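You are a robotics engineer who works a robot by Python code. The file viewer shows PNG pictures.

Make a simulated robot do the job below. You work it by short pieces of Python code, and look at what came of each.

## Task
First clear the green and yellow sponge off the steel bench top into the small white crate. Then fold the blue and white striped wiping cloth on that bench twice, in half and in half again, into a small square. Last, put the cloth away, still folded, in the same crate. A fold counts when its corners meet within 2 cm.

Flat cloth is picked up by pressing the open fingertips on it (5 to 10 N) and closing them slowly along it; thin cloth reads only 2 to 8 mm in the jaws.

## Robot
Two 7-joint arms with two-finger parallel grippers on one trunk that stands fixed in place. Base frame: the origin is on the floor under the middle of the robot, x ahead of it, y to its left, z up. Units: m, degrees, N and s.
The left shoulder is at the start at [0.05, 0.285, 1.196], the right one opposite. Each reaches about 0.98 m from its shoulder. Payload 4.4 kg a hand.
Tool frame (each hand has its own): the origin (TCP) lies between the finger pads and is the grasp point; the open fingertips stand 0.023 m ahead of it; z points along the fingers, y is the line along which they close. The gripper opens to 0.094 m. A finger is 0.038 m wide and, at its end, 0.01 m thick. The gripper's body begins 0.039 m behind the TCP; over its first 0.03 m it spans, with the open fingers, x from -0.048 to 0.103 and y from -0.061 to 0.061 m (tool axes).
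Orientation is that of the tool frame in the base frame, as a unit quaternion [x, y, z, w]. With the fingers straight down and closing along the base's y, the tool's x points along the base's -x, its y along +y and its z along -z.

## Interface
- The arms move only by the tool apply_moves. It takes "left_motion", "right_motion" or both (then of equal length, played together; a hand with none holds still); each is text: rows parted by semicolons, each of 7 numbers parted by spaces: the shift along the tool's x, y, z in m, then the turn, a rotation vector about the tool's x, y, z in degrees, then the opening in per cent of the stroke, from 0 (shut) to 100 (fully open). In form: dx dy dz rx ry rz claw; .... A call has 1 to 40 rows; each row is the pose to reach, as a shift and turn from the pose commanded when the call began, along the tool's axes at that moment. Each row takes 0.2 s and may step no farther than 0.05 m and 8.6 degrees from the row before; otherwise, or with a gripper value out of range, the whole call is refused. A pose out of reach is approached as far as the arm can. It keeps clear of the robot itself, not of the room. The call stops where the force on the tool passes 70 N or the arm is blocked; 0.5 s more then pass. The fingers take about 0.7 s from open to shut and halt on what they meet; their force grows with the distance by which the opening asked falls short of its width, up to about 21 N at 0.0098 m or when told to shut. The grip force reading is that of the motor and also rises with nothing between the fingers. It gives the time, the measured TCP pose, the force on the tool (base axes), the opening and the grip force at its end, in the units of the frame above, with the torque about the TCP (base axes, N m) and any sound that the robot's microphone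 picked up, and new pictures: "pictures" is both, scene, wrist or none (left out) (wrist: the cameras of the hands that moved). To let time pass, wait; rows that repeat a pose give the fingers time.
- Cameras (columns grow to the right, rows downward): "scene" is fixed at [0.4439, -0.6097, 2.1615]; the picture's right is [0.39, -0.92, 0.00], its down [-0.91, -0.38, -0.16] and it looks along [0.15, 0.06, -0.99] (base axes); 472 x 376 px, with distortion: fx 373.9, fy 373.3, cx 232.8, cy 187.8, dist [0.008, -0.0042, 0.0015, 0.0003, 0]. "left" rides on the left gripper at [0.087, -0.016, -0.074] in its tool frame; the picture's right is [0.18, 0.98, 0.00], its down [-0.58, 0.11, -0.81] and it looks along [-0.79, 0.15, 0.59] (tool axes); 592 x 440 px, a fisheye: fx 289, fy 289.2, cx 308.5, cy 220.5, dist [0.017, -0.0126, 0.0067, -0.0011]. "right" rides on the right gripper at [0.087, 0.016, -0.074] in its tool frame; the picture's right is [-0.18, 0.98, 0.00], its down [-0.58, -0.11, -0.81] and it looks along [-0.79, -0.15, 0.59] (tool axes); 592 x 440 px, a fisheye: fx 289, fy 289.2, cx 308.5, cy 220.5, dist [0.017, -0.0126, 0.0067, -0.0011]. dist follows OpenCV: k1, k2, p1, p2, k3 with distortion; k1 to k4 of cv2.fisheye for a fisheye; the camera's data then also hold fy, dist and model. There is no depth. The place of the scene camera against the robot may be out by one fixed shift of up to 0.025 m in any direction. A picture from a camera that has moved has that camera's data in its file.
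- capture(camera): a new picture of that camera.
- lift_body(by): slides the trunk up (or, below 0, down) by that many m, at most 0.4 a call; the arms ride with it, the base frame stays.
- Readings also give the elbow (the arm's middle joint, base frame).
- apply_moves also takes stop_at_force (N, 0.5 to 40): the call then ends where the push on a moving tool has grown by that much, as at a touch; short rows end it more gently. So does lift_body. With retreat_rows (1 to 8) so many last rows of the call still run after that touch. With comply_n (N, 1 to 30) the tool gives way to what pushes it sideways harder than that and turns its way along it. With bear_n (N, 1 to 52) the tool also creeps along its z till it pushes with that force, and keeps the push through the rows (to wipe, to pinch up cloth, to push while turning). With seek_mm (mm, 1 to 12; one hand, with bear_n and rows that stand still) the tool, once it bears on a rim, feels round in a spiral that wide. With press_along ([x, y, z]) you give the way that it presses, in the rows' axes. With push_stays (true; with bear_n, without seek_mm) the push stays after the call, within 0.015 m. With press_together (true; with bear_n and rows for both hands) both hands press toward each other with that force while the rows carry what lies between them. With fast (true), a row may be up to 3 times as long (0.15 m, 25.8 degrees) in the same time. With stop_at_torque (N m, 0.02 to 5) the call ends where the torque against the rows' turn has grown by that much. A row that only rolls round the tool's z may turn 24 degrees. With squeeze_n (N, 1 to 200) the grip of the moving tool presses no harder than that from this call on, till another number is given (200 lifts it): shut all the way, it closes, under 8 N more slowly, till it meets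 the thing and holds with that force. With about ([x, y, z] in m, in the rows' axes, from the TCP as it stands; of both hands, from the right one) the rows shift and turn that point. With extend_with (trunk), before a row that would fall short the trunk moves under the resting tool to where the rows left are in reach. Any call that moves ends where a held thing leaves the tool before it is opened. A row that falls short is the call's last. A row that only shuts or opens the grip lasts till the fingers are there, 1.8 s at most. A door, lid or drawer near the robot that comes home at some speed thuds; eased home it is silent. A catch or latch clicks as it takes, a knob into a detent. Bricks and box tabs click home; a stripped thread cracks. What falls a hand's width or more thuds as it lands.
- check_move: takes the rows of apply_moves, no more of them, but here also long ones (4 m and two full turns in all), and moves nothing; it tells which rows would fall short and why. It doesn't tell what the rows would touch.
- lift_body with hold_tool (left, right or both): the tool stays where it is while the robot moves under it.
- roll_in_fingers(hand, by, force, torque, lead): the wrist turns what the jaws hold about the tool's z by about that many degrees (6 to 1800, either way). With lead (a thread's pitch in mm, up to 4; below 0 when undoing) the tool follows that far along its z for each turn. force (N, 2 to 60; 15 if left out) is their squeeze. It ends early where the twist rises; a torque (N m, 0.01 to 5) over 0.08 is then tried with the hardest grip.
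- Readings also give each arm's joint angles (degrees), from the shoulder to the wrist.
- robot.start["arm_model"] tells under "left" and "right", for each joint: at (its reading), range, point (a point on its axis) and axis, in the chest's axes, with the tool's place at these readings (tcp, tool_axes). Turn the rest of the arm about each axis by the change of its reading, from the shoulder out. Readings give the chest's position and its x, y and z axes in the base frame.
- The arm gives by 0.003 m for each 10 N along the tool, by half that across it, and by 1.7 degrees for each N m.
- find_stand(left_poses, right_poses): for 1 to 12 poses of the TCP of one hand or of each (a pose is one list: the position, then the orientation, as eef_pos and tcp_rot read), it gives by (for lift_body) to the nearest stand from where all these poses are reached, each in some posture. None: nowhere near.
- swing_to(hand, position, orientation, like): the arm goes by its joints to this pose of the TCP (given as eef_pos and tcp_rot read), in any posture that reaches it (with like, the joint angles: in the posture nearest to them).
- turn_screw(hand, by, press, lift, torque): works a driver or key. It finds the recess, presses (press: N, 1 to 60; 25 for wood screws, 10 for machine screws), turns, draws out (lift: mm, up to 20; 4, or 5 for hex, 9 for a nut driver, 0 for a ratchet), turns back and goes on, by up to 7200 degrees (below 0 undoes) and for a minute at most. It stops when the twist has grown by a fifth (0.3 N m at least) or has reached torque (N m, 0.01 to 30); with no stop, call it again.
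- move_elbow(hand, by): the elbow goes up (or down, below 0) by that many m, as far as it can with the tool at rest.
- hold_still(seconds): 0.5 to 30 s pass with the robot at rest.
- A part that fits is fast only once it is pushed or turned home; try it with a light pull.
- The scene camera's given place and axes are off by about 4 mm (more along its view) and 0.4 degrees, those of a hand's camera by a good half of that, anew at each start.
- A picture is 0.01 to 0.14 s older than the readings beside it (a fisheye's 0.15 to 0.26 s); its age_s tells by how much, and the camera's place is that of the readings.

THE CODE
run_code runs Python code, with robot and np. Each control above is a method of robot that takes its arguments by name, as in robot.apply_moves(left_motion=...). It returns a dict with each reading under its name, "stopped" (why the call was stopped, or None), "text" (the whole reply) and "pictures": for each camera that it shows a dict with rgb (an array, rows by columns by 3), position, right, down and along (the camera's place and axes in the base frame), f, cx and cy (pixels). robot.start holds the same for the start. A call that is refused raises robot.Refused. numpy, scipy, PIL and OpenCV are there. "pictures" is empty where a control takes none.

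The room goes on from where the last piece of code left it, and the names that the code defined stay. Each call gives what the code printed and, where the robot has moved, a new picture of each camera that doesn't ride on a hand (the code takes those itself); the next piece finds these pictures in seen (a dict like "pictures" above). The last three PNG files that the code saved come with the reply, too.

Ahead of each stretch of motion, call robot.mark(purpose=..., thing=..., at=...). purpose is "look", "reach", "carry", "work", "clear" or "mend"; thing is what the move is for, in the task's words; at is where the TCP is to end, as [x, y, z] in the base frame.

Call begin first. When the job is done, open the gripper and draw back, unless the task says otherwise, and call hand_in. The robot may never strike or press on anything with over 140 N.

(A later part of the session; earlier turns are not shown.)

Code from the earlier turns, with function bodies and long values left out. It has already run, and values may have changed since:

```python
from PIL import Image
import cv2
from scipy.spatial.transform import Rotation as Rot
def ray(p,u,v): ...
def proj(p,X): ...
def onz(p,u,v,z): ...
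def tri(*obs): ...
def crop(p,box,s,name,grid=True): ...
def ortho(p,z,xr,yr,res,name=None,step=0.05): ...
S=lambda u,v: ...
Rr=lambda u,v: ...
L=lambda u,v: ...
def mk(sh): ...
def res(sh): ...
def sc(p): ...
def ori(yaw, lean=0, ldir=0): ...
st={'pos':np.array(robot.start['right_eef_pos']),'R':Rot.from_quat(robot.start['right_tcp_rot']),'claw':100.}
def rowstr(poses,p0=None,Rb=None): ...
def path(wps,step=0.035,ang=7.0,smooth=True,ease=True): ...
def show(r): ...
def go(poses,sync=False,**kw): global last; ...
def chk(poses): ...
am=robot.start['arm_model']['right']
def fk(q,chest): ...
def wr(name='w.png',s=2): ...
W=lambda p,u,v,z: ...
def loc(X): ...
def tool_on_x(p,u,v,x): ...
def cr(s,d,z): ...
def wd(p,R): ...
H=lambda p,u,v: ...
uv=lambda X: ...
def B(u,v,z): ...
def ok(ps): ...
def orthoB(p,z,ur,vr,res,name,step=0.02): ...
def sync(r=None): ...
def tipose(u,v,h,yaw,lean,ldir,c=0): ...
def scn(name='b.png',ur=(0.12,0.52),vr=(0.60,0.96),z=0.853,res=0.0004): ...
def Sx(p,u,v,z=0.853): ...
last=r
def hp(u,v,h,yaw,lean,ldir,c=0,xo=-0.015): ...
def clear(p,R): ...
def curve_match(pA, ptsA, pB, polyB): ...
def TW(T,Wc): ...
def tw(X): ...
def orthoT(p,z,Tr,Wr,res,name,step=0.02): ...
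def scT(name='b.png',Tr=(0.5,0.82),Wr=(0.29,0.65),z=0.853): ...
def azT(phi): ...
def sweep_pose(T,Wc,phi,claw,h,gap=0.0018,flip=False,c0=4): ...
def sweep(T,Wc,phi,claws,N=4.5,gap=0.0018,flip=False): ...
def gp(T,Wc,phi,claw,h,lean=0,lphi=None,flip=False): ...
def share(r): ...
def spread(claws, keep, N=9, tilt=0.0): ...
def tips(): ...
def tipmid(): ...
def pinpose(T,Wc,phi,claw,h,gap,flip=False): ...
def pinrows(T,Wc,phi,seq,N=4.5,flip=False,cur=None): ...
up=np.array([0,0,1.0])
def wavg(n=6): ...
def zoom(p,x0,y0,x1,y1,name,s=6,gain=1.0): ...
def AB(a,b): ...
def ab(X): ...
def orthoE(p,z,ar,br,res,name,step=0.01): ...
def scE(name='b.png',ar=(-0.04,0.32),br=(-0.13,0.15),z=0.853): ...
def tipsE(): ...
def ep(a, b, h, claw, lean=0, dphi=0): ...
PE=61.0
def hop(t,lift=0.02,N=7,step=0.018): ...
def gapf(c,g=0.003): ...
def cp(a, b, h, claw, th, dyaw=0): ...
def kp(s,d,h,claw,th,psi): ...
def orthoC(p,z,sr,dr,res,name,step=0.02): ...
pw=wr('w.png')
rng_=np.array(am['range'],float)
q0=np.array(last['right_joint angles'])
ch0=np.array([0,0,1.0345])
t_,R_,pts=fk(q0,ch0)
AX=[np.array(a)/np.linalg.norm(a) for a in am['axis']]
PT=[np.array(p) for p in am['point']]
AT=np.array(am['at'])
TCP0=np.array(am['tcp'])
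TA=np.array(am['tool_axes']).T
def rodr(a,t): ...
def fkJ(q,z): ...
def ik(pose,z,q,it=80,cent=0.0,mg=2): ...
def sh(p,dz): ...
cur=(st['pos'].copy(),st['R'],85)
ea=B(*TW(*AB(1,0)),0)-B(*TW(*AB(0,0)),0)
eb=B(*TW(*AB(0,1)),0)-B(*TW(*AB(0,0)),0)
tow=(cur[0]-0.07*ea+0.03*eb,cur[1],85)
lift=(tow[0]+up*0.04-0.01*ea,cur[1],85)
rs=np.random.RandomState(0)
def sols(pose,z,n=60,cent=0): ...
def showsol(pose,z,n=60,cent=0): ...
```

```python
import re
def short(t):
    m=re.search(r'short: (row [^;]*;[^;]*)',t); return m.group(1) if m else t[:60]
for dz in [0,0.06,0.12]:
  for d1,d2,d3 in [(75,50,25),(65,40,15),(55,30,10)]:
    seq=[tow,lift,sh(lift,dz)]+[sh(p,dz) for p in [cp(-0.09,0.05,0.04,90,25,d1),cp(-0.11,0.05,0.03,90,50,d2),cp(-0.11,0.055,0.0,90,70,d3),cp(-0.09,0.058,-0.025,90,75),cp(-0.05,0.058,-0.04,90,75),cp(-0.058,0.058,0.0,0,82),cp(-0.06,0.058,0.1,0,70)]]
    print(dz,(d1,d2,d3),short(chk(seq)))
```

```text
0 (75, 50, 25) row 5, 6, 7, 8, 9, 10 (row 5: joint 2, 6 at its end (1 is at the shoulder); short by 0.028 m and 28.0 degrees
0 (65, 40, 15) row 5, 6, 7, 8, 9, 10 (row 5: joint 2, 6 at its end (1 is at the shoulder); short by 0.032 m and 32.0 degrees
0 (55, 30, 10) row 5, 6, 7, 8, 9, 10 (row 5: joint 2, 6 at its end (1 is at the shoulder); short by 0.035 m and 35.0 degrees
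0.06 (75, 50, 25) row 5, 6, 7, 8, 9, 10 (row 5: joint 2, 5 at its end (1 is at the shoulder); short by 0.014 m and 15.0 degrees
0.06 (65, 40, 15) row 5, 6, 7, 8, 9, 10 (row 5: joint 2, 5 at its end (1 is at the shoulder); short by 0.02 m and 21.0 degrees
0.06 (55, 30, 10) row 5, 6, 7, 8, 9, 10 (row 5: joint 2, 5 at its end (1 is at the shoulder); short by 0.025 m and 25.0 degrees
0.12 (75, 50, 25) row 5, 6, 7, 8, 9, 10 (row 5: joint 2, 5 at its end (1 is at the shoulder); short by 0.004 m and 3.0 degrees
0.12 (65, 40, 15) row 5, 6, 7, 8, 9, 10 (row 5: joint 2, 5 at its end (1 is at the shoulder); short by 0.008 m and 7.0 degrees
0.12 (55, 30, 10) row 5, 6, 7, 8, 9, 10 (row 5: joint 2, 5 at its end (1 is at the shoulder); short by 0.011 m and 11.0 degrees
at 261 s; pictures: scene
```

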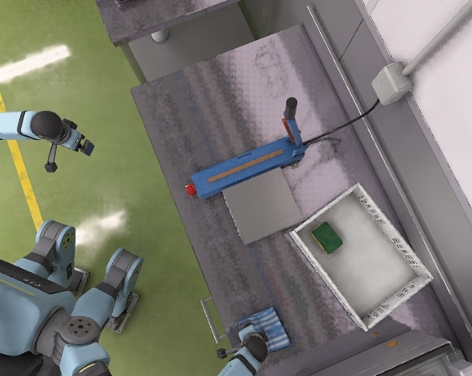

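```python
def desc(q,z):
    p,R,J,P=fkJ(q,z); zt=R[:,2]; tip=p+0.023*zt
    th=np.degrees(np.arccos(-zt[2])); az=np.degrees(np.arctan2(zt[1],zt[0]))-azT(PE)
    cam=p+R@np.array([0.087,0.016,-0.074])
    return f"q {np.round(q).astype(int)} tip {ab(tip).round(3)} th {th:.0f} daz {az:.0f} wrist {ab(P[5]).round(2)} cam {ab(cam).round(2)} elbow {P[3].round(2)}"
for z,qt0 in [(1.035,[46,134,-118,128,-57,-57,-108]),(1.035,[28,129,-111,128,124,68,81]),(1.15,[45,110,-130,115,-55,-75,-102])]:
    qa,e,_=ik(lift,z,q0); qb,e2,_=ik(cp(-0.10,0.058,-0.01,90,72),z,qt0)
    print(z,e,e2)
    for t in np.linspace(0,1,9): print('  ',desc(qa+(qb-qa)*t,z))
```

```text
1.035 1.109950176842512e-11 1.8611620594150546e-08
   q [ 34 144 -74 118 123 -53  10] tip [-0.06   0.024  0.042] th 0 daz -92 wrist [-0.06  0.02  0.23] cam [-0.15  0.01  0.14] elbow [-0.13 -0.55  1.31]
   q [ 35 144 -80 120 100 -53  -4] tip [-0.076  0.088  0.02 ] th 17 daz -85 wrist [-0.08  0.04  0.2 ] cam [-0.16  0.09  0.12] elbow [-0.13 -0.55  1.3 ]
   q [ 36 143 -85 122  77 -53 -19] tip [-0.085  0.141  0.011] th 31 daz -78 wrist [-0.1   0.05  0.17] cam [-0.15  0.15  0.12] elbow [-0.14 -0.55  1.3 ]
   q [ 37 143 -91 124  53 -53 -33] tip [-0.085  0.176  0.011] th 44 daz -69 wrist [-0.13  0.05  0.14] cam [-0.13  0.18  0.13] elbow [-0.15 -0.55  1.29]
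   q [ 38 143 -97 126  30 -54 -47] tip [-0.079  0.19   0.013] th 55 daz -59 wrist [-0.16  0.06  0.12] cam [-0.1   0.17  0.14] elbow [-0.15 -0.55  1.29]
   q [  39  143 -102  128    7  -54  -62] tip [-0.073  0.183  0.013] th 63 daz -47 wrist [-0.19  0.06  0.1 ] cam [-0.09  0.13  0.13] elbow [-0.16 -0.55  1.28]
   q [  40  143 -108  130  -16  -54  -76] tip [-0.07   0.156  0.01 ] th 68 daz -32 wrist [-0.22  0.06  0.08] cam [-0.1   0.08  0.11] elbow [-0.16 -0.55  1.28]
   q [  41  143 -113  132  -39  -54  -90] tip [-0.078  0.113  0.001] th 71 daz -17 wrist [-0.25  0.06  0.06] cam [-0.13  0.02  0.08] elbow [-0.17 -0.55  1.27]
   q [  42  143 -119  134  -62  -54 -105] tip [-0.1    0.058 -0.01 ] th 72 daz -0 wrist [-0.28  0.06  0.05] cam [-0.19 -0.03  0.04] elbow [-0.17 -0.55  1.27]
1.035 1.109950176842512e-11 2.6265590846034388e-08
   q [ 34 144 -74 118 123 -53  10] tip [-0.06   0.024  0.042] th 0 daz -92 wrist [-0.06  0.02  0.23] cam [-0.15  0.01  0.14] elbow [-0.13 -0.55  1.31]
   q [ 33 143 -79 120 122 -38  19] tip [-0.05   0.021  0.008] th 9 daz 19 wrist [-0.08  0.03  0.19] cam [-0.15  0.    0.09] elbow [-0.12 -0.56  1.31]
   q [ 32 142 -84 122 122 -23  29] tip [-0.044  0.02  -0.017] th 18 daz 18 wrist [-0.1   0.04  0.16] cam [-0.15 -0.01  0.06] elbow [-0.12 -0.56  1.31]
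   q [ 31 141 -89 124 121  -8  38] tip [-0.043  0.02  -0.035] th 27 daz 16 wrist [-0.12  0.04  0.13] cam [-0.15 -0.02  0.03] elbow [-0.11 -0.57  1.3 ]
   q [ 29 140 -95 126 121   7  47] tip [-0.045  0.023 -0.044] th 36 daz 14 wrist [-0.15  0.05  0.11] cam [-0.15 -0.03  0.01] elbow [-0.1  -0.57  1.3 ]
   q [  28  139 -100  128  121   22   56] tip [-0.052  0.029 -0.046] th 45 daz 11 wrist [-0.18  0.05  0.08] cam [-0.15 -0.04  0.  ] elbow [-0.1  -0.58  1.3 ]
   q [  27  138 -105  130  120   37   65] tip [-0.063  0.037 -0.041] th 54 daz 7 wrist [-0.21  0.06  0.07] cam [-0.16 -0.04  0.01] elbow [-0.09 -0.58  1.3 ]
   q [  26  137 -110  132  120   52   75] tip [-0.079  0.047 -0.029] th 63 daz 4 wrist [-0.24  0.06  0.06] cam [-0.17 -0.04  0.02] elbow [-0.09 -0.58  1.3 ]
   q [  25  136 -115  134  119   67   84] tip [-0.1    0.058 -0.01 ] th 72 daz 0 wrist [-0.28  0.06  0.05] cam [-0.19 -0.03  0.04] elbow [-0.08 -0.59  1.3 ]
1.15 9.32643929176286e-10 3.1918782414149725e-11
   q [ 29 133 -83 118 114 -38  16] tip [-0.06   0.024  0.042] th 0 daz -92 wrist [-0.06  0.02  0.23] cam [-0.15  0.01  0.14] elbow [-0.08 -0.61  1.39]
   q [ 31 131 -89 118  92 -43   1] tip [-0.089  0.078  0.016] th 14 daz -100 wrist [-0.08  0.03  0.2 ] cam [-0.17  0.09  0.12] elbow [-0.08 -0.62  1.37]
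   q [ 32 129 -95 119  71 -47 -14] tip [-0.107  0.127  0.002] th 27 daz -91 wrist [-0.11  0.04  0.17] cam [-0.16  0.15  0.12] elbow [-0.09 -0.62  1.36]
   q [  34  128 -100  120   49  -52  -29] tip [-0.111  0.163 -0.005] th 39 daz -80 wrist [-0.13  0.05  0.14] cam [-0.13  0.17  0.12] elbow [-0.09 -0.63  1.35]
   q [  35  126 -106  121   27  -56  -44] tip [-0.105  0.182 -0.007] th 49 daz -67 wrist [-0.16  0.05  0.12] cam [-0.1   0.16  0.12] elbow [-0.09 -0.63  1.34]
   q [  36  125 -112  122    6  -60  -59] tip [-0.093  0.18  -0.008] th 57 daz -53 wrist [-0.19  0.06  0.09] cam [-0.08  0.12  0.11] elbow [-0.09 -0.64  1.33]
   q [  38  123 -118  123  -16  -65  -74] tip [-0.084  0.156 -0.009] th 63 daz -36 wrist [-0.22  0.06  0.07] cam [-0.09  0.07  0.09] elbow [-0.09 -0.65  1.31]
   q [  39  122 -124  124  -38  -69  -89] tip [-0.084  0.114 -0.01 ] th 68 daz -19 wrist [-0.25  0.06  0.06] cam [-0.13  0.01  0.06] elbow [-0.09 -0.65  1.3 ]
   q [  41  120 -129  125  -59  -74 -104] tip [-0.1    0.058 -0.01 ] th 72 daz -0 wrist [-0.28  0.06  0.05] cam [-0.19 -0.03  0.04] elbow [-0.09 -0.66  1.29]
at 261 s; pictures: none, as the robot has not moved
```

```python
orthoE(pw,0.851,(-0.12,0.05),(-0.2,0.2),0.0004,'b.png',0.02)
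z=1.135
towp=gp(*AB(-0.050,0.024),151.5,85,0.002,flip=True)
print(np.degrees((towp[1]*st['R'].inv()).as_rotvec()), ab(towp[0]), ab(st['pos']))
qa,e,_=ik(towp,1.035,q0); print(qa.round(),e)
for tgt in [cp(-0.12,0.058,0.07,100,66),cp(-0.13,0.058,0.06,100,68)]:
    qb,e2,_=ik(tgt,z,[25,125,-115,125,122,68,82]); print(e2)
    for t in np.linspace(0,1,9): print('  ',desc(qa+(qb-qa)*t,z))
for pose in [cp(-0.035,0.058,-0.04,100,70),cp(-0.058,0.058,0.0,0,84),cp(-0.0,0.058,0.2,0,65)]:
    qb,e2,_=ik(pose,z,qb); print(desc(qb,z),e2)
```

```text
[ 0.16925559 -0.19231175 -3.81931296] [-0.0496  0.0243  0.025 ] [ 0.0205 -0.0062  0.0247]
[ 32. 139. -77. 117. 121. -48.  15.] 2.5916264780207186e-08
4.467659408676706e-08
code140:3: RuntimeWarning: invalid value encountered in arccos
  th=np.degrees(np.arccos(-zt[2])); az=np.degrees(np.arctan2(zt[1],zt[0]))-azT(PE)
   q [ 32 139 -77 117 121 -48  15] tip [-0.05   0.024  0.102] th nan daz 153 wrist [-0.05  0.02  0.29] cam [-0.14  0.01  0.2 ] elbow [-0.11 -0.57  1.4 ]
   q [ 31 139 -82 119 121 -34  24] tip [-0.048  0.022  0.072] th 8 daz 22 wrist [-0.07  0.03  0.26] cam [-0.14 -0.    0.16] elbow [-0.1  -0.58  1.4 ]
   q [ 29 138 -87 122 120 -20  33] tip [-0.049  0.021  0.05 ] th 16 daz 20 wrist [-0.1   0.04  0.23] cam [-0.15 -0.02  0.13] elbow [-0.1  -0.58  1.4 ]
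   q [ 28 138 -91 124 120  -6  41] tip [-0.053  0.022  0.035] th 24 daz 17 wrist [-0.13  0.04  0.2 ] cam [-0.15 -0.03  0.1 ] elbow [-0.09 -0.58  1.4 ]
   q [ 27 137 -96 126 120   9  50] tip [-0.06   0.025  0.027] th 33 daz 15 wrist [-0.16  0.05  0.18] cam [-0.16 -0.03  0.09] elbow [-0.08 -0.59  1.4 ]
   q [  25  137 -101  128  120   23   59] tip [-0.07   0.03   0.028] th 41 daz 11 wrist [-0.19  0.05  0.17] cam [-0.17 -0.04  0.09] elbow [-0.08 -0.59  1.4 ]
   q [  24  136 -106  131  119   37   67] tip [-0.083  0.038  0.035] th 49 daz 8 wrist [-0.22  0.06  0.16] cam [-0.17 -0.04  0.09] elbow [-0.07 -0.59  1.4 ]
   q [  23  136 -111  133  119   51   76] tip [-0.1    0.048  0.049] th 57 daz 4 wrist [-0.26  0.06  0.15] cam [-0.19 -0.04  0.1 ] elbow [-0.07 -0.59  1.4 ]
   q [  21  135 -116  135  119   66   85] tip [-0.12   0.058  0.07 ] th 66 daz 0 wrist [-0.29  0.06  0.15] cam [-0.2  -0.03  0.12] elbow [-0.06 -0.59  1.4 ]
4.5702021330836575e-08
   q [ 32 139 -77 117 121 -48  15] tip [-0.05   0.024  0.102] th nan daz 153 wrist [-0.05  0.02  0.29] cam [-0.14  0.01  0.2 ] elbow [-0.11 -0.57  1.4 ]
   q [ 31 138 -82 119 120 -33  24] tip [-0.048  0.022  0.069] th 8 daz 23 wrist [-0.07  0.03  0.25] cam [-0.14 -0.    0.16] elbow [-0.1  -0.58  1.39]
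   q [ 30 138 -87 121 120 -19  32] tip [-0.049  0.02   0.044] th 17 daz 21 wrist [-0.1   0.04  0.22] cam [-0.15 -0.02  0.12] elbow [-0.1  -0.58  1.39]
   q [ 28 137 -93 124 120  -4  41] tip [-0.054  0.021  0.027] th 25 daz 18 wrist [-0.13  0.05  0.19] cam [-0.16 -0.03  0.1 ] elbow [-0.09 -0.59  1.39]
   q [ 27 136 -98 126 119  11  49] tip [-0.062  0.024  0.018] th 34 daz 15 wrist [-0.16  0.05  0.17] cam [-0.16 -0.03  0.08] elbow [-0.08 -0.59  1.39]
   q [  26  135 -103  128  119   26   58] tip [-0.073  0.029  0.017] th 42 daz 12 wrist [-0.2   0.06  0.15] cam [-0.17 -0.04  0.07] elbow [-0.08 -0.6   1.39]
   q [  25  134 -108  130  119   41   66] tip [-0.088  0.037  0.024] th 51 daz 8 wrist [-0.23  0.06  0.14] cam [-0.18 -0.04  0.08] elbow [-0.07 -0.6   1.38]
   q [  24  133 -114  133  118   56   75] tip [-0.107  0.047  0.039] th 59 daz 4 wrist [-0.27  0.06  0.13] cam [-0.2  -0.04  0.09] elbow [-0.07 -0.6   1.38]
   q [  23  132 -119  135  118   71   84] tip [-0.13   0.058  0.06 ] th 68 daz 0 wrist [-0.3   0.06  0.13] cam [-0.21 -0.03  0.11] elbow [-0.06 -0.61  1.38]
q [  29  115 -115  119  129   69   79] tip [-0.035  0.058 -0.04 ] th 70 daz -0 wrist [-0.21  0.06  0.02] cam [-0.12 -0.03  0.01] elbow [-0.04 -0.67  1.27] 2.605384959069225e-09
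q [  32  115 -121  122  123   87   79] tip [-0.058  0.058  0.   ] th 84 daz -0 wrist [-0.24  0.06  0.02] cam [-0.15 -0.03  0.03] elbow [-0.04 -0.67  1.27] 9.783318874482534e-11
q [-36 145 -91 127 123  87 127] tip [-0.011  0.058  0.18 ] th 66 daz 8 wrist [-0.18  0.08  0.25] cam [-0.1  -0.02  0.23] elbow [ 0.25 -0.54  1.4 ] 0.04980804941973667
at 261 s; pictures: b.png
```

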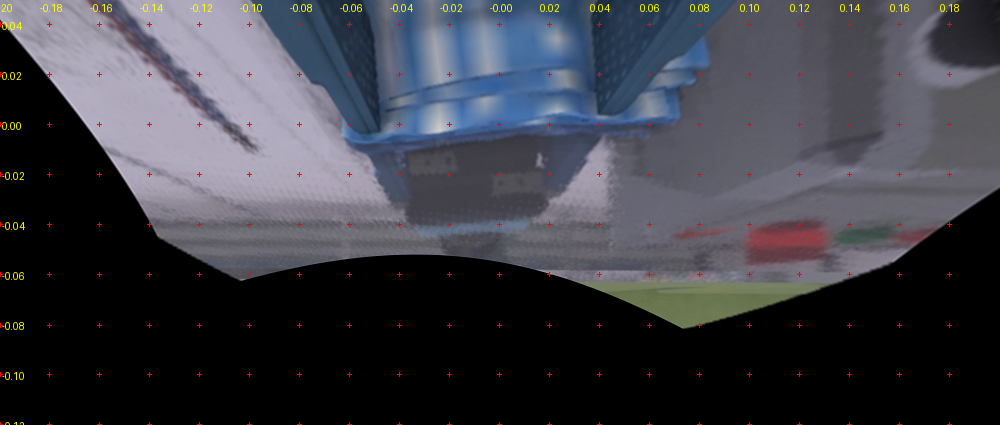

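```python
towp=gp(*AB(-0.054,0.024),151.5,85,0.002,flip=True)
ps=path([towp],step=0.012)
robot.mark(purpose='work',thing='folded wiping cloth',at=list(map(float,towp[0])))
if ok(ps):
    r=go(ps,bear_n=4,sync=True); tipsE()
pw=wr('w.png')
orthoE(pw,0.851,(-0.16,0.03),(-0.14,0.2),0.0003,'c.png',0.02)
scE('b.png',(-0.14,0.15),(-0.15,0.2));
```

```text
t 263.1 stopped None pos [0.1493, -0.7318, 0.8775] F [1.2, -0.3, 3.3] M [-0.11, 0.02, -0.01] w 0.0793 g 0.1
 q [32.6, 139.8, -77.2, 117.9, 120.3, -48.3, 15.4] elbow [-0.1103, -0.5704, 1.2952] chest [0.0004, 0.0001, 1.0345]
 synced; err 0.0029

  tip -1 [-0.0538  0.066   0.0035]
  tip 1 [-0.0552 -0.0223  0.0035]
at 263 s; pictures: scene, w.png, c.png, b.png
```

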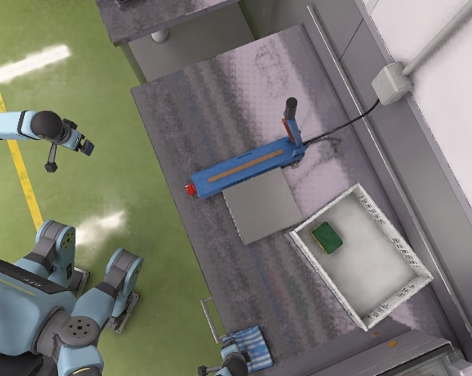

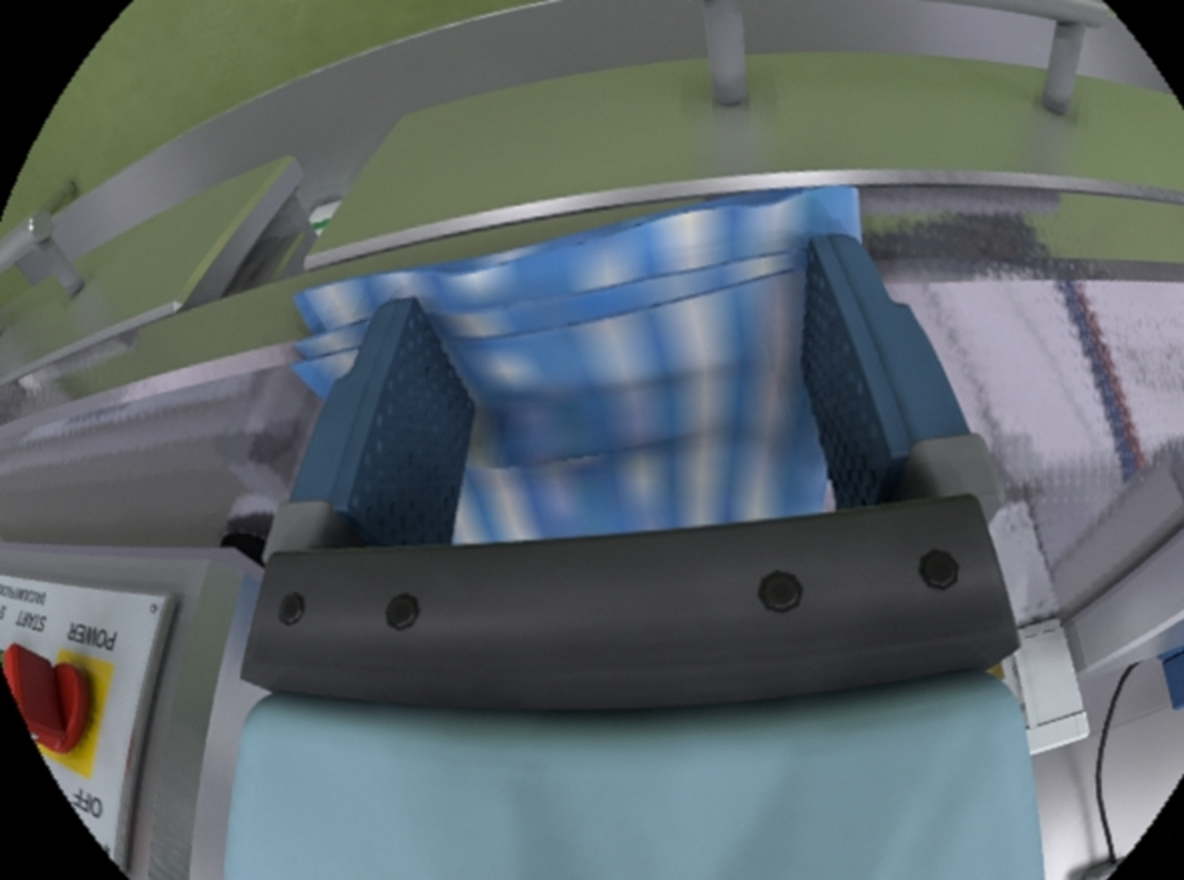

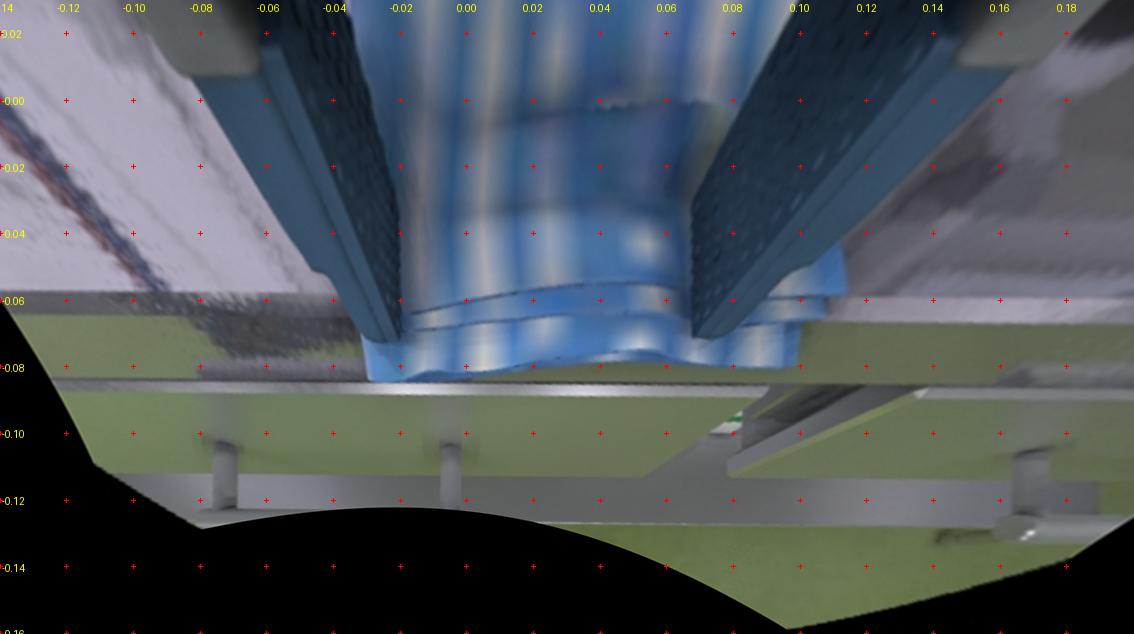

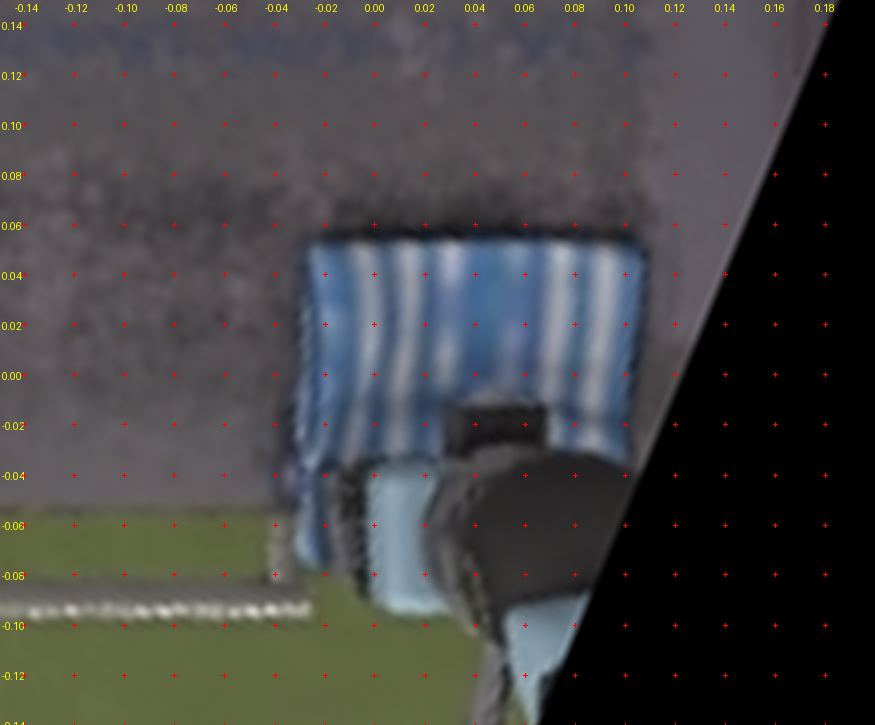

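```python
def sync(r):
    global last
    last=r; st['pos']=np.array(r['right_eef_pos']); st['R']=Rot.from_quat(r['right_tcp_rot']); show(r)
pre=cp(-0.12,0.052,0.07,85,66)
robot.mark(purpose='reach',thing='folded wiping cloth',at=list(map(float,pre[0])))
r=robot.lift_body(by=0.10); sync(r)
qb,e2,_=ik(pre,r['chest position'][2],[21,135,-116,135,119,66,85]); print(qb.round(),e2)
try:
    r=robot.swing_to(hand='right',position=list(map(float,pre[0])),orientation=list(map(float,pre[1].as_quat())),like=list(map(float,qb))); sync(r); print(r['text'][:300])
except robot.Refused as e: print('refused',e)
tipsE(); pw=wr('w.png'); scE('b.png',(-0.14,0.15),(-0.15,0.2));
```

```text
t 264.8 stopped None pos [0.1475, -0.732, 0.9753] F [-1.3, 0.3, -0.3] M [0.02, 0.02, 0.02] w 0.0793 g 0.1
 q [32.5, 139.6, -77.3, 117.9, 120.4, -48.2, 15.4] elbow [-0.1123, -0.5728, 1.3963] chest [0.0009, -0.0001, 1.1344]
[  21.  135. -115.  136.  120.   66.   84.] 4.312531478871502e-11
t 268.0 stopped None pos [0.0668, -0.6931, 0.9304] F [-0.2, 0.2, 0.0] M [0.02, 0.02, 0.0] w 0.0793 g 0.1
 q [22.0, 135.2, -115.3, 135.8, 119.5, 64.9, 83.8] elbow [-0.0665, -0.596, 1.3951] chest [0.0009, -0.0004, 1.1361]
time_s: 268.0
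left_eef_pos: [0.5758, -0.0129, 1.1415]
left_tcp_rot: [0.0, 1.0, 0.0, 0.0]
left_wrist_force: [1.1, -0.4, 0.0]
left_moment: [0.03, 0.0, 0.02]
left_width: 0.0941
left_grip_force: 0.1
left_joint angles: [88.8, 9.0, -64.6, 86.0, 86.8, -115.0, 75.9]
left_elbow: [0.4676, 0.3327, 1.1364]
righ
  tip -1 [-0.1377  0.0525  0.0297]
  tip 1 [-0.1013  0.0522  0.1101]
at 268 s; pictures: scene, w.png, b.png
```

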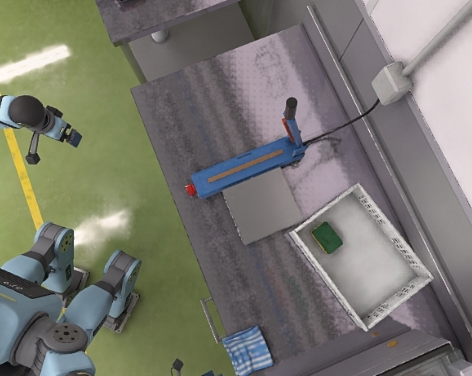

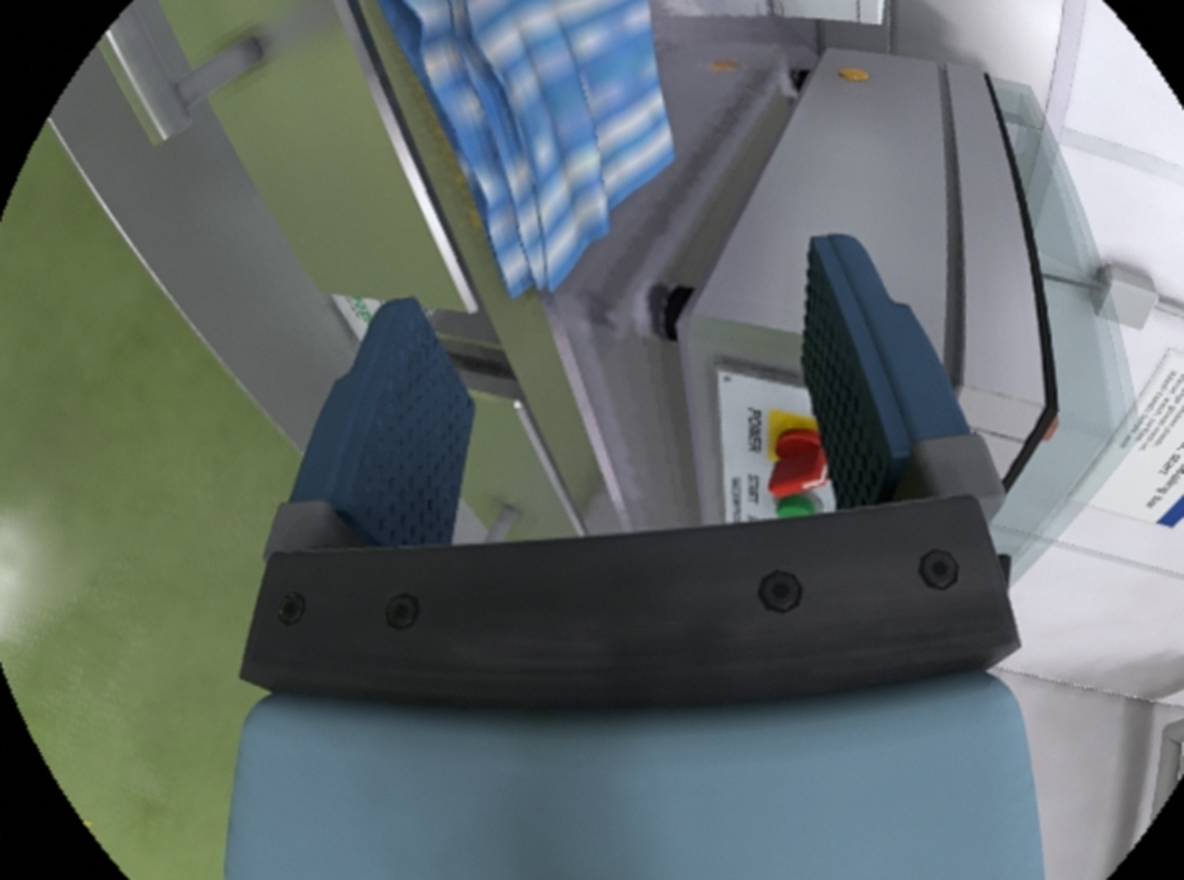

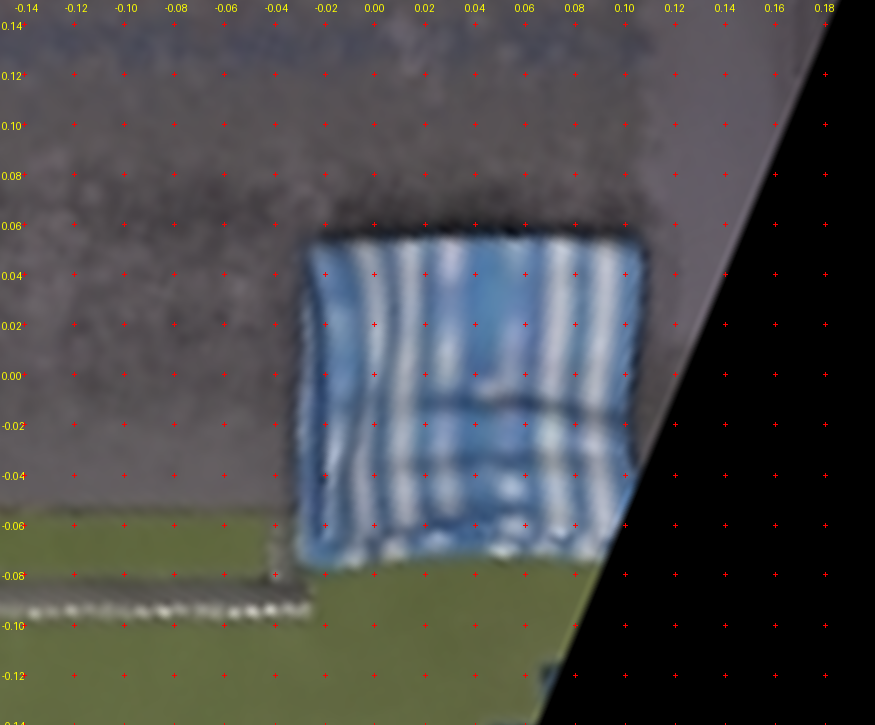

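```python
pw=wavg() if False else pw
orthoE(pw,0.851,(-0.12,0.04),(-0.04,0.2),0.0002,'c.png',0.02)
print(ab(pw['position']))
im=Image.fromarray(pw['rgb']).crop((170,0,350,200)).resize((1080,1200),Image.BICUBIC); im.save('z.png')
pw1=pw
# lines at bench edge: draw candidates
from PIL import ImageDraw
im=Image.fromarray(pw['rgb']).resize((592*3,440*3),Image.BICUBIC); d=ImageDraw.Draw(im)
def E3(a,b,h): return B(*TW(*AB(a,b)),0.851+h)
for (a,h,c) in [(-0.058,0,'red'),(-0.062,-0.004,'yellow'),(-0.062,-0.04,'cyan')]:
    pts=proj(pw,np.array([E3(a,b,h) for b in np.linspace(0.11,0.4,15)]))
    for x,y in pts: d.ellipse([(x+.5)*3-2,(y+.5)*3-2,(x+.5)*3+2,(y+.5)*3+2],fill=c)
im.crop((600,350,1100,850)).resize((1000,1000)).save('e.png')
```

```text
[-0.2016 -0.0351  0.1258]
at 268 s; pictures: c.png, z.png, e.png
```

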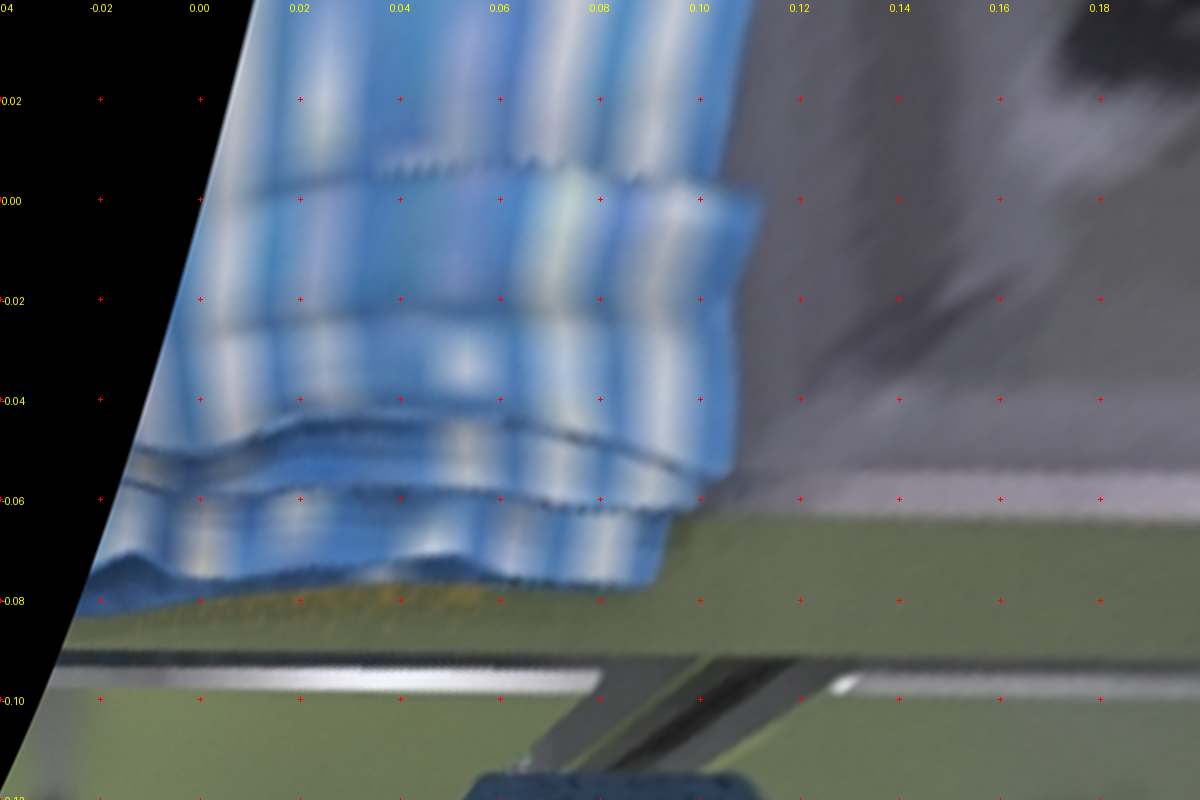

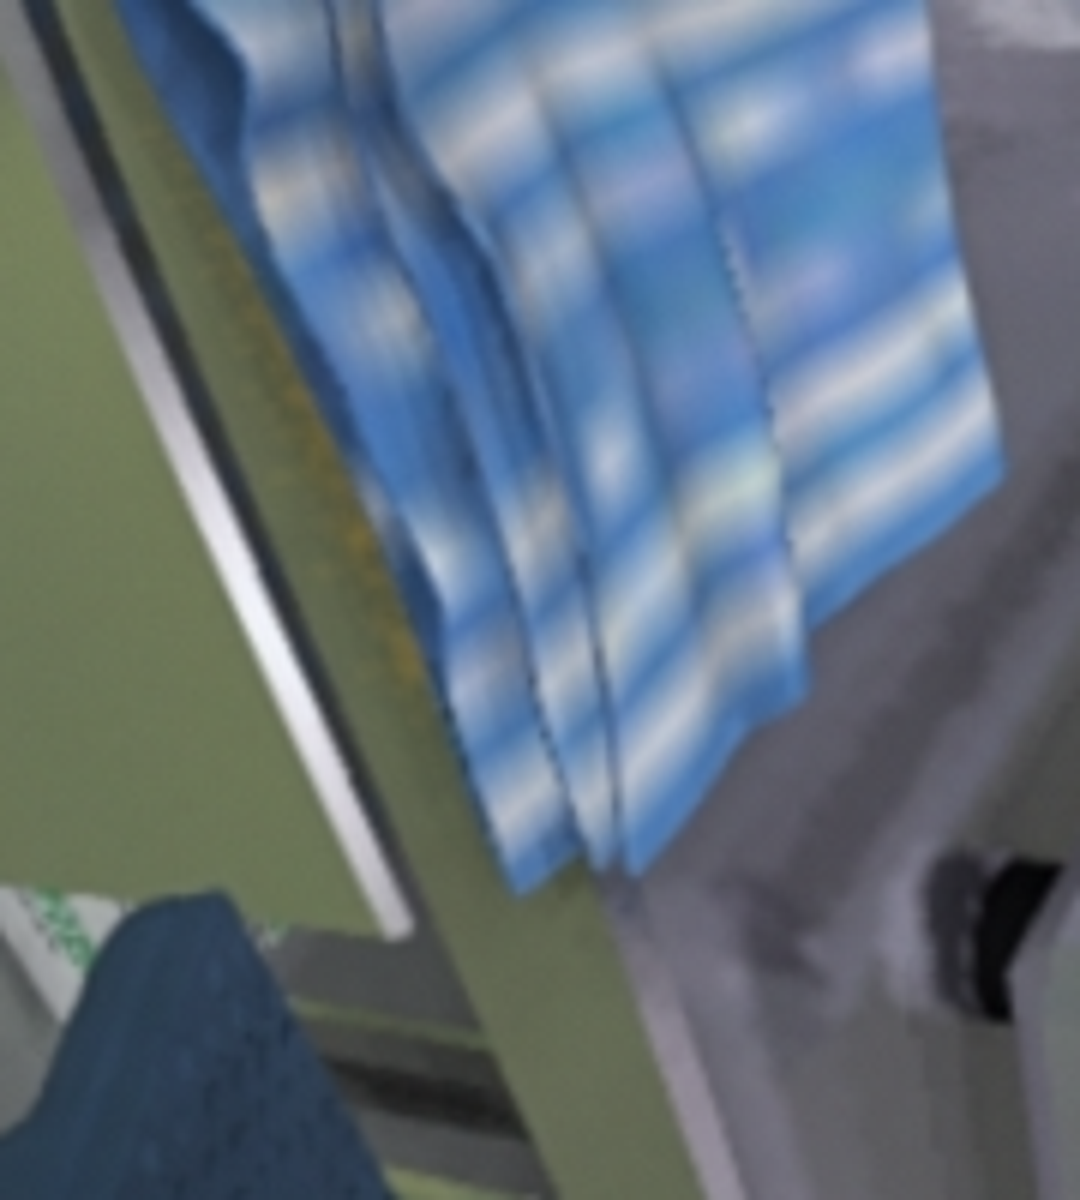

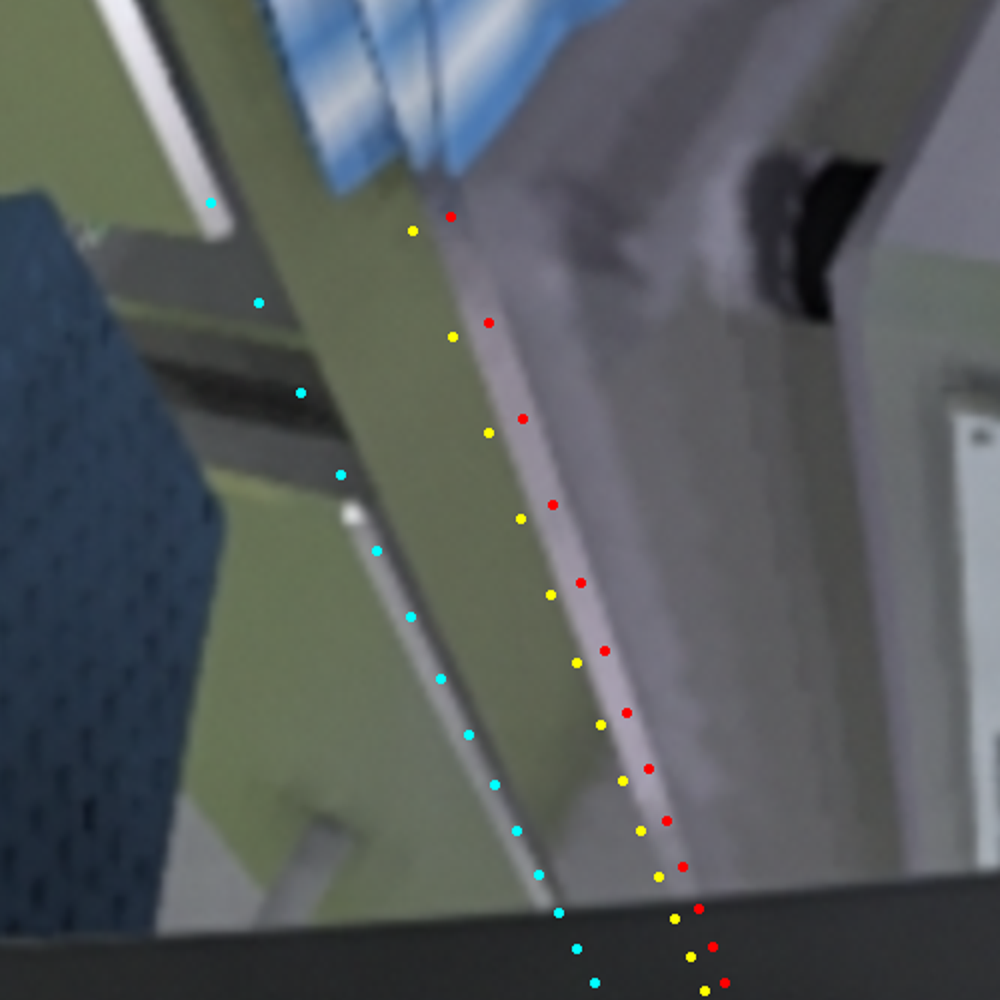

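```python
def topp(a1,h1,claw,th,b=0.052):
    w=0.0933*claw/100; t=np.radians(th); return cp(a1-w/2*np.cos(t),b,h1-w/2*np.sin(t),claw,th)
def lowp(a2,h2,claw,th,b=0.052):
    w=0.0933*claw/100; t=np.radians(th); return cp(a2+w/2*np.cos(t),b,h2+w/2*np.sin(t),claw,th)
def inner():
    R=Rot.from_quat(last['right_tcp_rot']); p=np.array(last['right_eef_pos']); w=last['right_width']
    zt=R.apply([0,0,1]); print('  top',ab(p+R.apply([0,w/2,0.023])),'low',ab(p+R.apply([0,-w/2,0.023])),'th',round(np.degrees(np.arccos(-zt[2])),1))
inner()
ps=path([topp(-0.072,0.055,85,66),topp(-0.046,0.030,85,66),topp(-0.039,0.018,85,66)],step=0.022)
full=ps+[topp(-0.039,0.002,85,66),topp(-0.057,0.002,85,81),lowp(-0.066,-0.04,45,82),lowp(-0.08,-0.006,30,84),lowp(-0.064,-0.002,0,84),lowp(-0.064,0.05,0,76)]
robot.mark(purpose='reach',thing='folded wiping cloth',at=list(map(float,topp(-0.039,0.003,85,66)[0])))
if ok(full):
    go(ps); inner()
    pw=wr('w.png')
```

```text
top [-0.1032  0.0522  0.106 ] low [-0.1358  0.0524  0.0338] th 65.6
t 269.9 stopped None pos [0.1126, -0.7381, 0.8439] F [-0.3, 0.1, 0.1] M [0.0, 0.01, 0.0] w 0.0793 g 0.0
 q [26.8, 119.9, -112.8, 124.4, 128.9, 65.5, 78.5] elbow [-0.0437, -0.6616, 1.3059] chest [0.0008, -0.0005, 1.1361]
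  top [-0.0391  0.0523  0.0198] low [-0.0712  0.0523 -0.0527] th 66.1
at 270 s; pictures: scene, w.png
```

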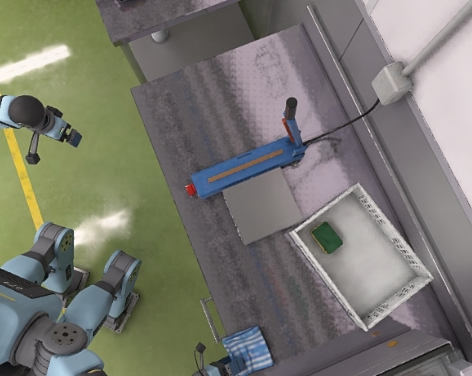

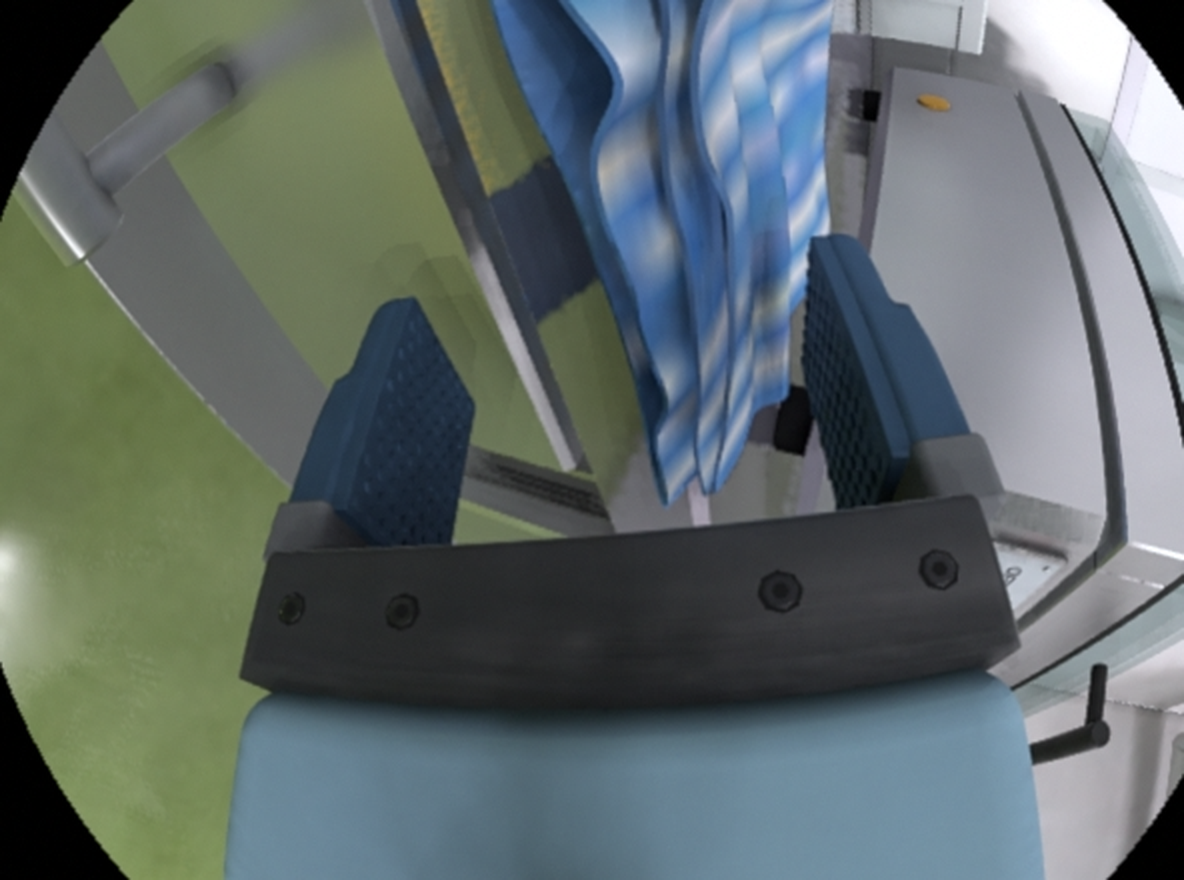

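```python
pw2=pw=wavg()
if not isinstance(pw,dict): print(type(pw))
a_=pw['rgb'][90:230,160:300].astype(float); a_=np.clip((a_-60)*3.0,0,255).astype(np.uint8)
im=Image.fromarray(a_).resize((1120,1120),Image.BICUBIC); d=ImageDraw.Draw(im)
for bb in (0.0523-0.0165,0.0523+0.0165):
  for k,da in enumerate([0,0.01,0.02,0.03]):
    x,y=proj(pw,np.array([E3(-0.0712+da,bb,-0.0527)]))[0]; X=(x+.5-160)*8;Y=(y+.5-90)*8
    d.ellipse([X-4,Y-4,X+4,Y+4],fill='red'); d.text((X+6,Y),str(da),fill='white')
im.save('z.png')
```

```text
at 270 s; pictures: z.png
```

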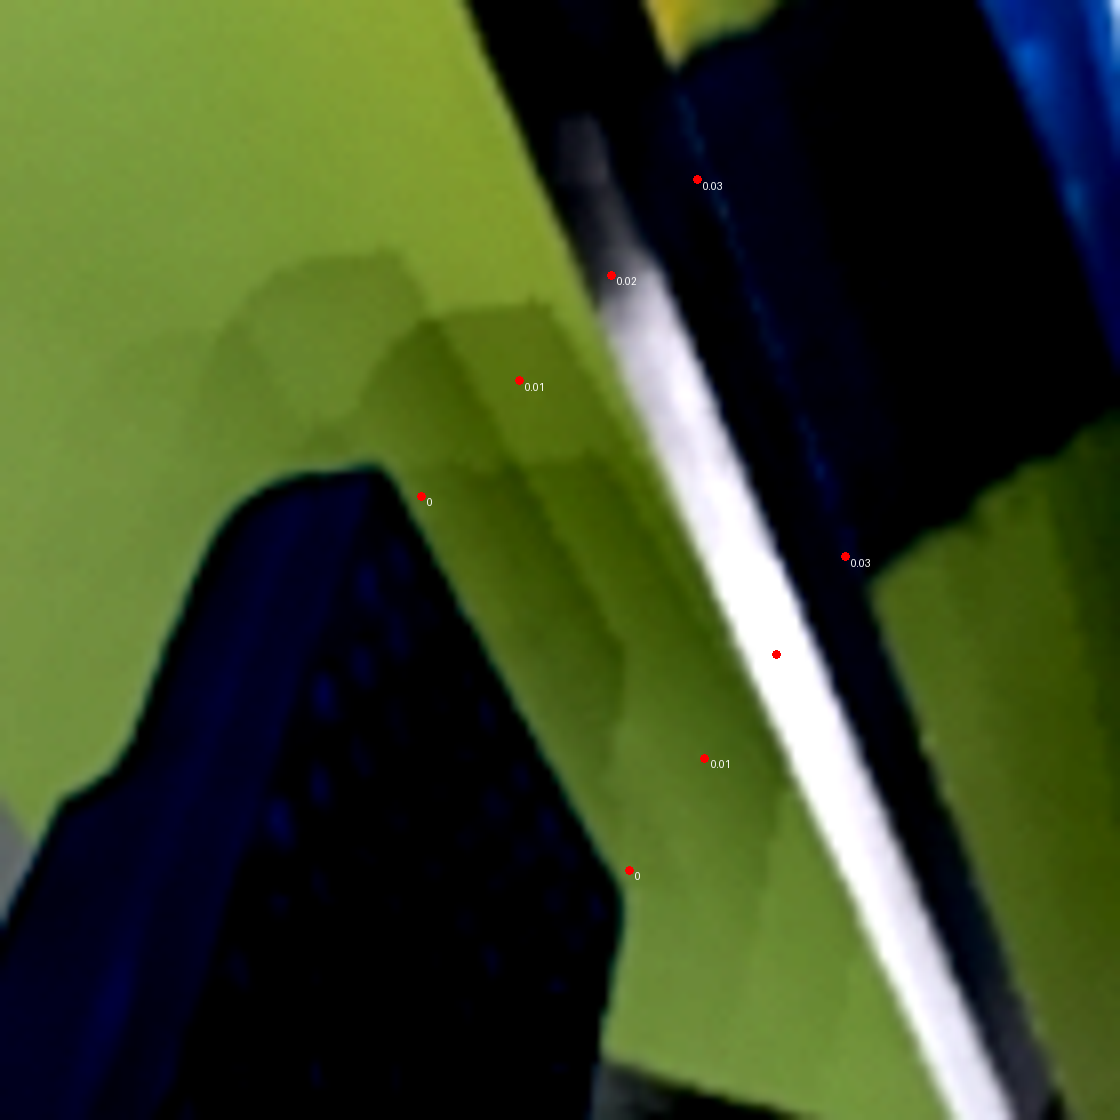

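```python
def face(p,a,br,hr,res,name,step=0.01):
    bs=np.arange(br[0],br[1],res); hs=np.arange(hr[1],hr[0],-res); bg,hg=np.meshgrid(bs,hs)
    o=E3(a,0,0); pts=o+bg.reshape(-1,1)*eb+hg.reshape(-1,1)*up
    m=proj(p,pts).astype(np.float32)
    out=cv2.remap(p['rgb'],m[:,0].reshape(bg.shape),m[:,1].reshape(bg.shape),cv2.INTER_CUBIC)
    im=Image.fromarray(out); d=ImageDraw.Draw(im)
    for v in np.arange(np.ceil(hr[0]/step)*step,hr[1],step):
        rr=(hr[1]-v)/res; d.text((2,rr-5),f'{v:.2f}',fill='yellow')
        for u in np.arange(np.ceil(br[0]/step)*step,br[1],step):
            c=(u-br[0])/res; d.line([c-2,rr,c+2,rr],fill='red'); d.line([c,rr-2,c,rr+2],fill='red')
    for u in np.arange(np.ceil(br[0]/step)*step,br[1],step*2): d.text(((u-br[0])/res-10,2),f'{u:.2f}',fill='yellow')
    if name: im.save(name)
    return im
i1=face(pw1,-0.060,(-0.02,0.22),(-0.07,0.04),0.0002,None); i2=face(pw2,-0.060,(-0.02,0.22),(-0.07,0.04),0.0002,None)
im=Image.new('RGB',(i1.width,i1.height*2)); im.paste(i1,(0,0)); im.paste(i2,(0,i1.height)); im.save('z.png'); print(ab(pw2['position']))
```

```text
[-0.1359 -0.0352  0.0379]
at 270 s; pictures: z.png
```

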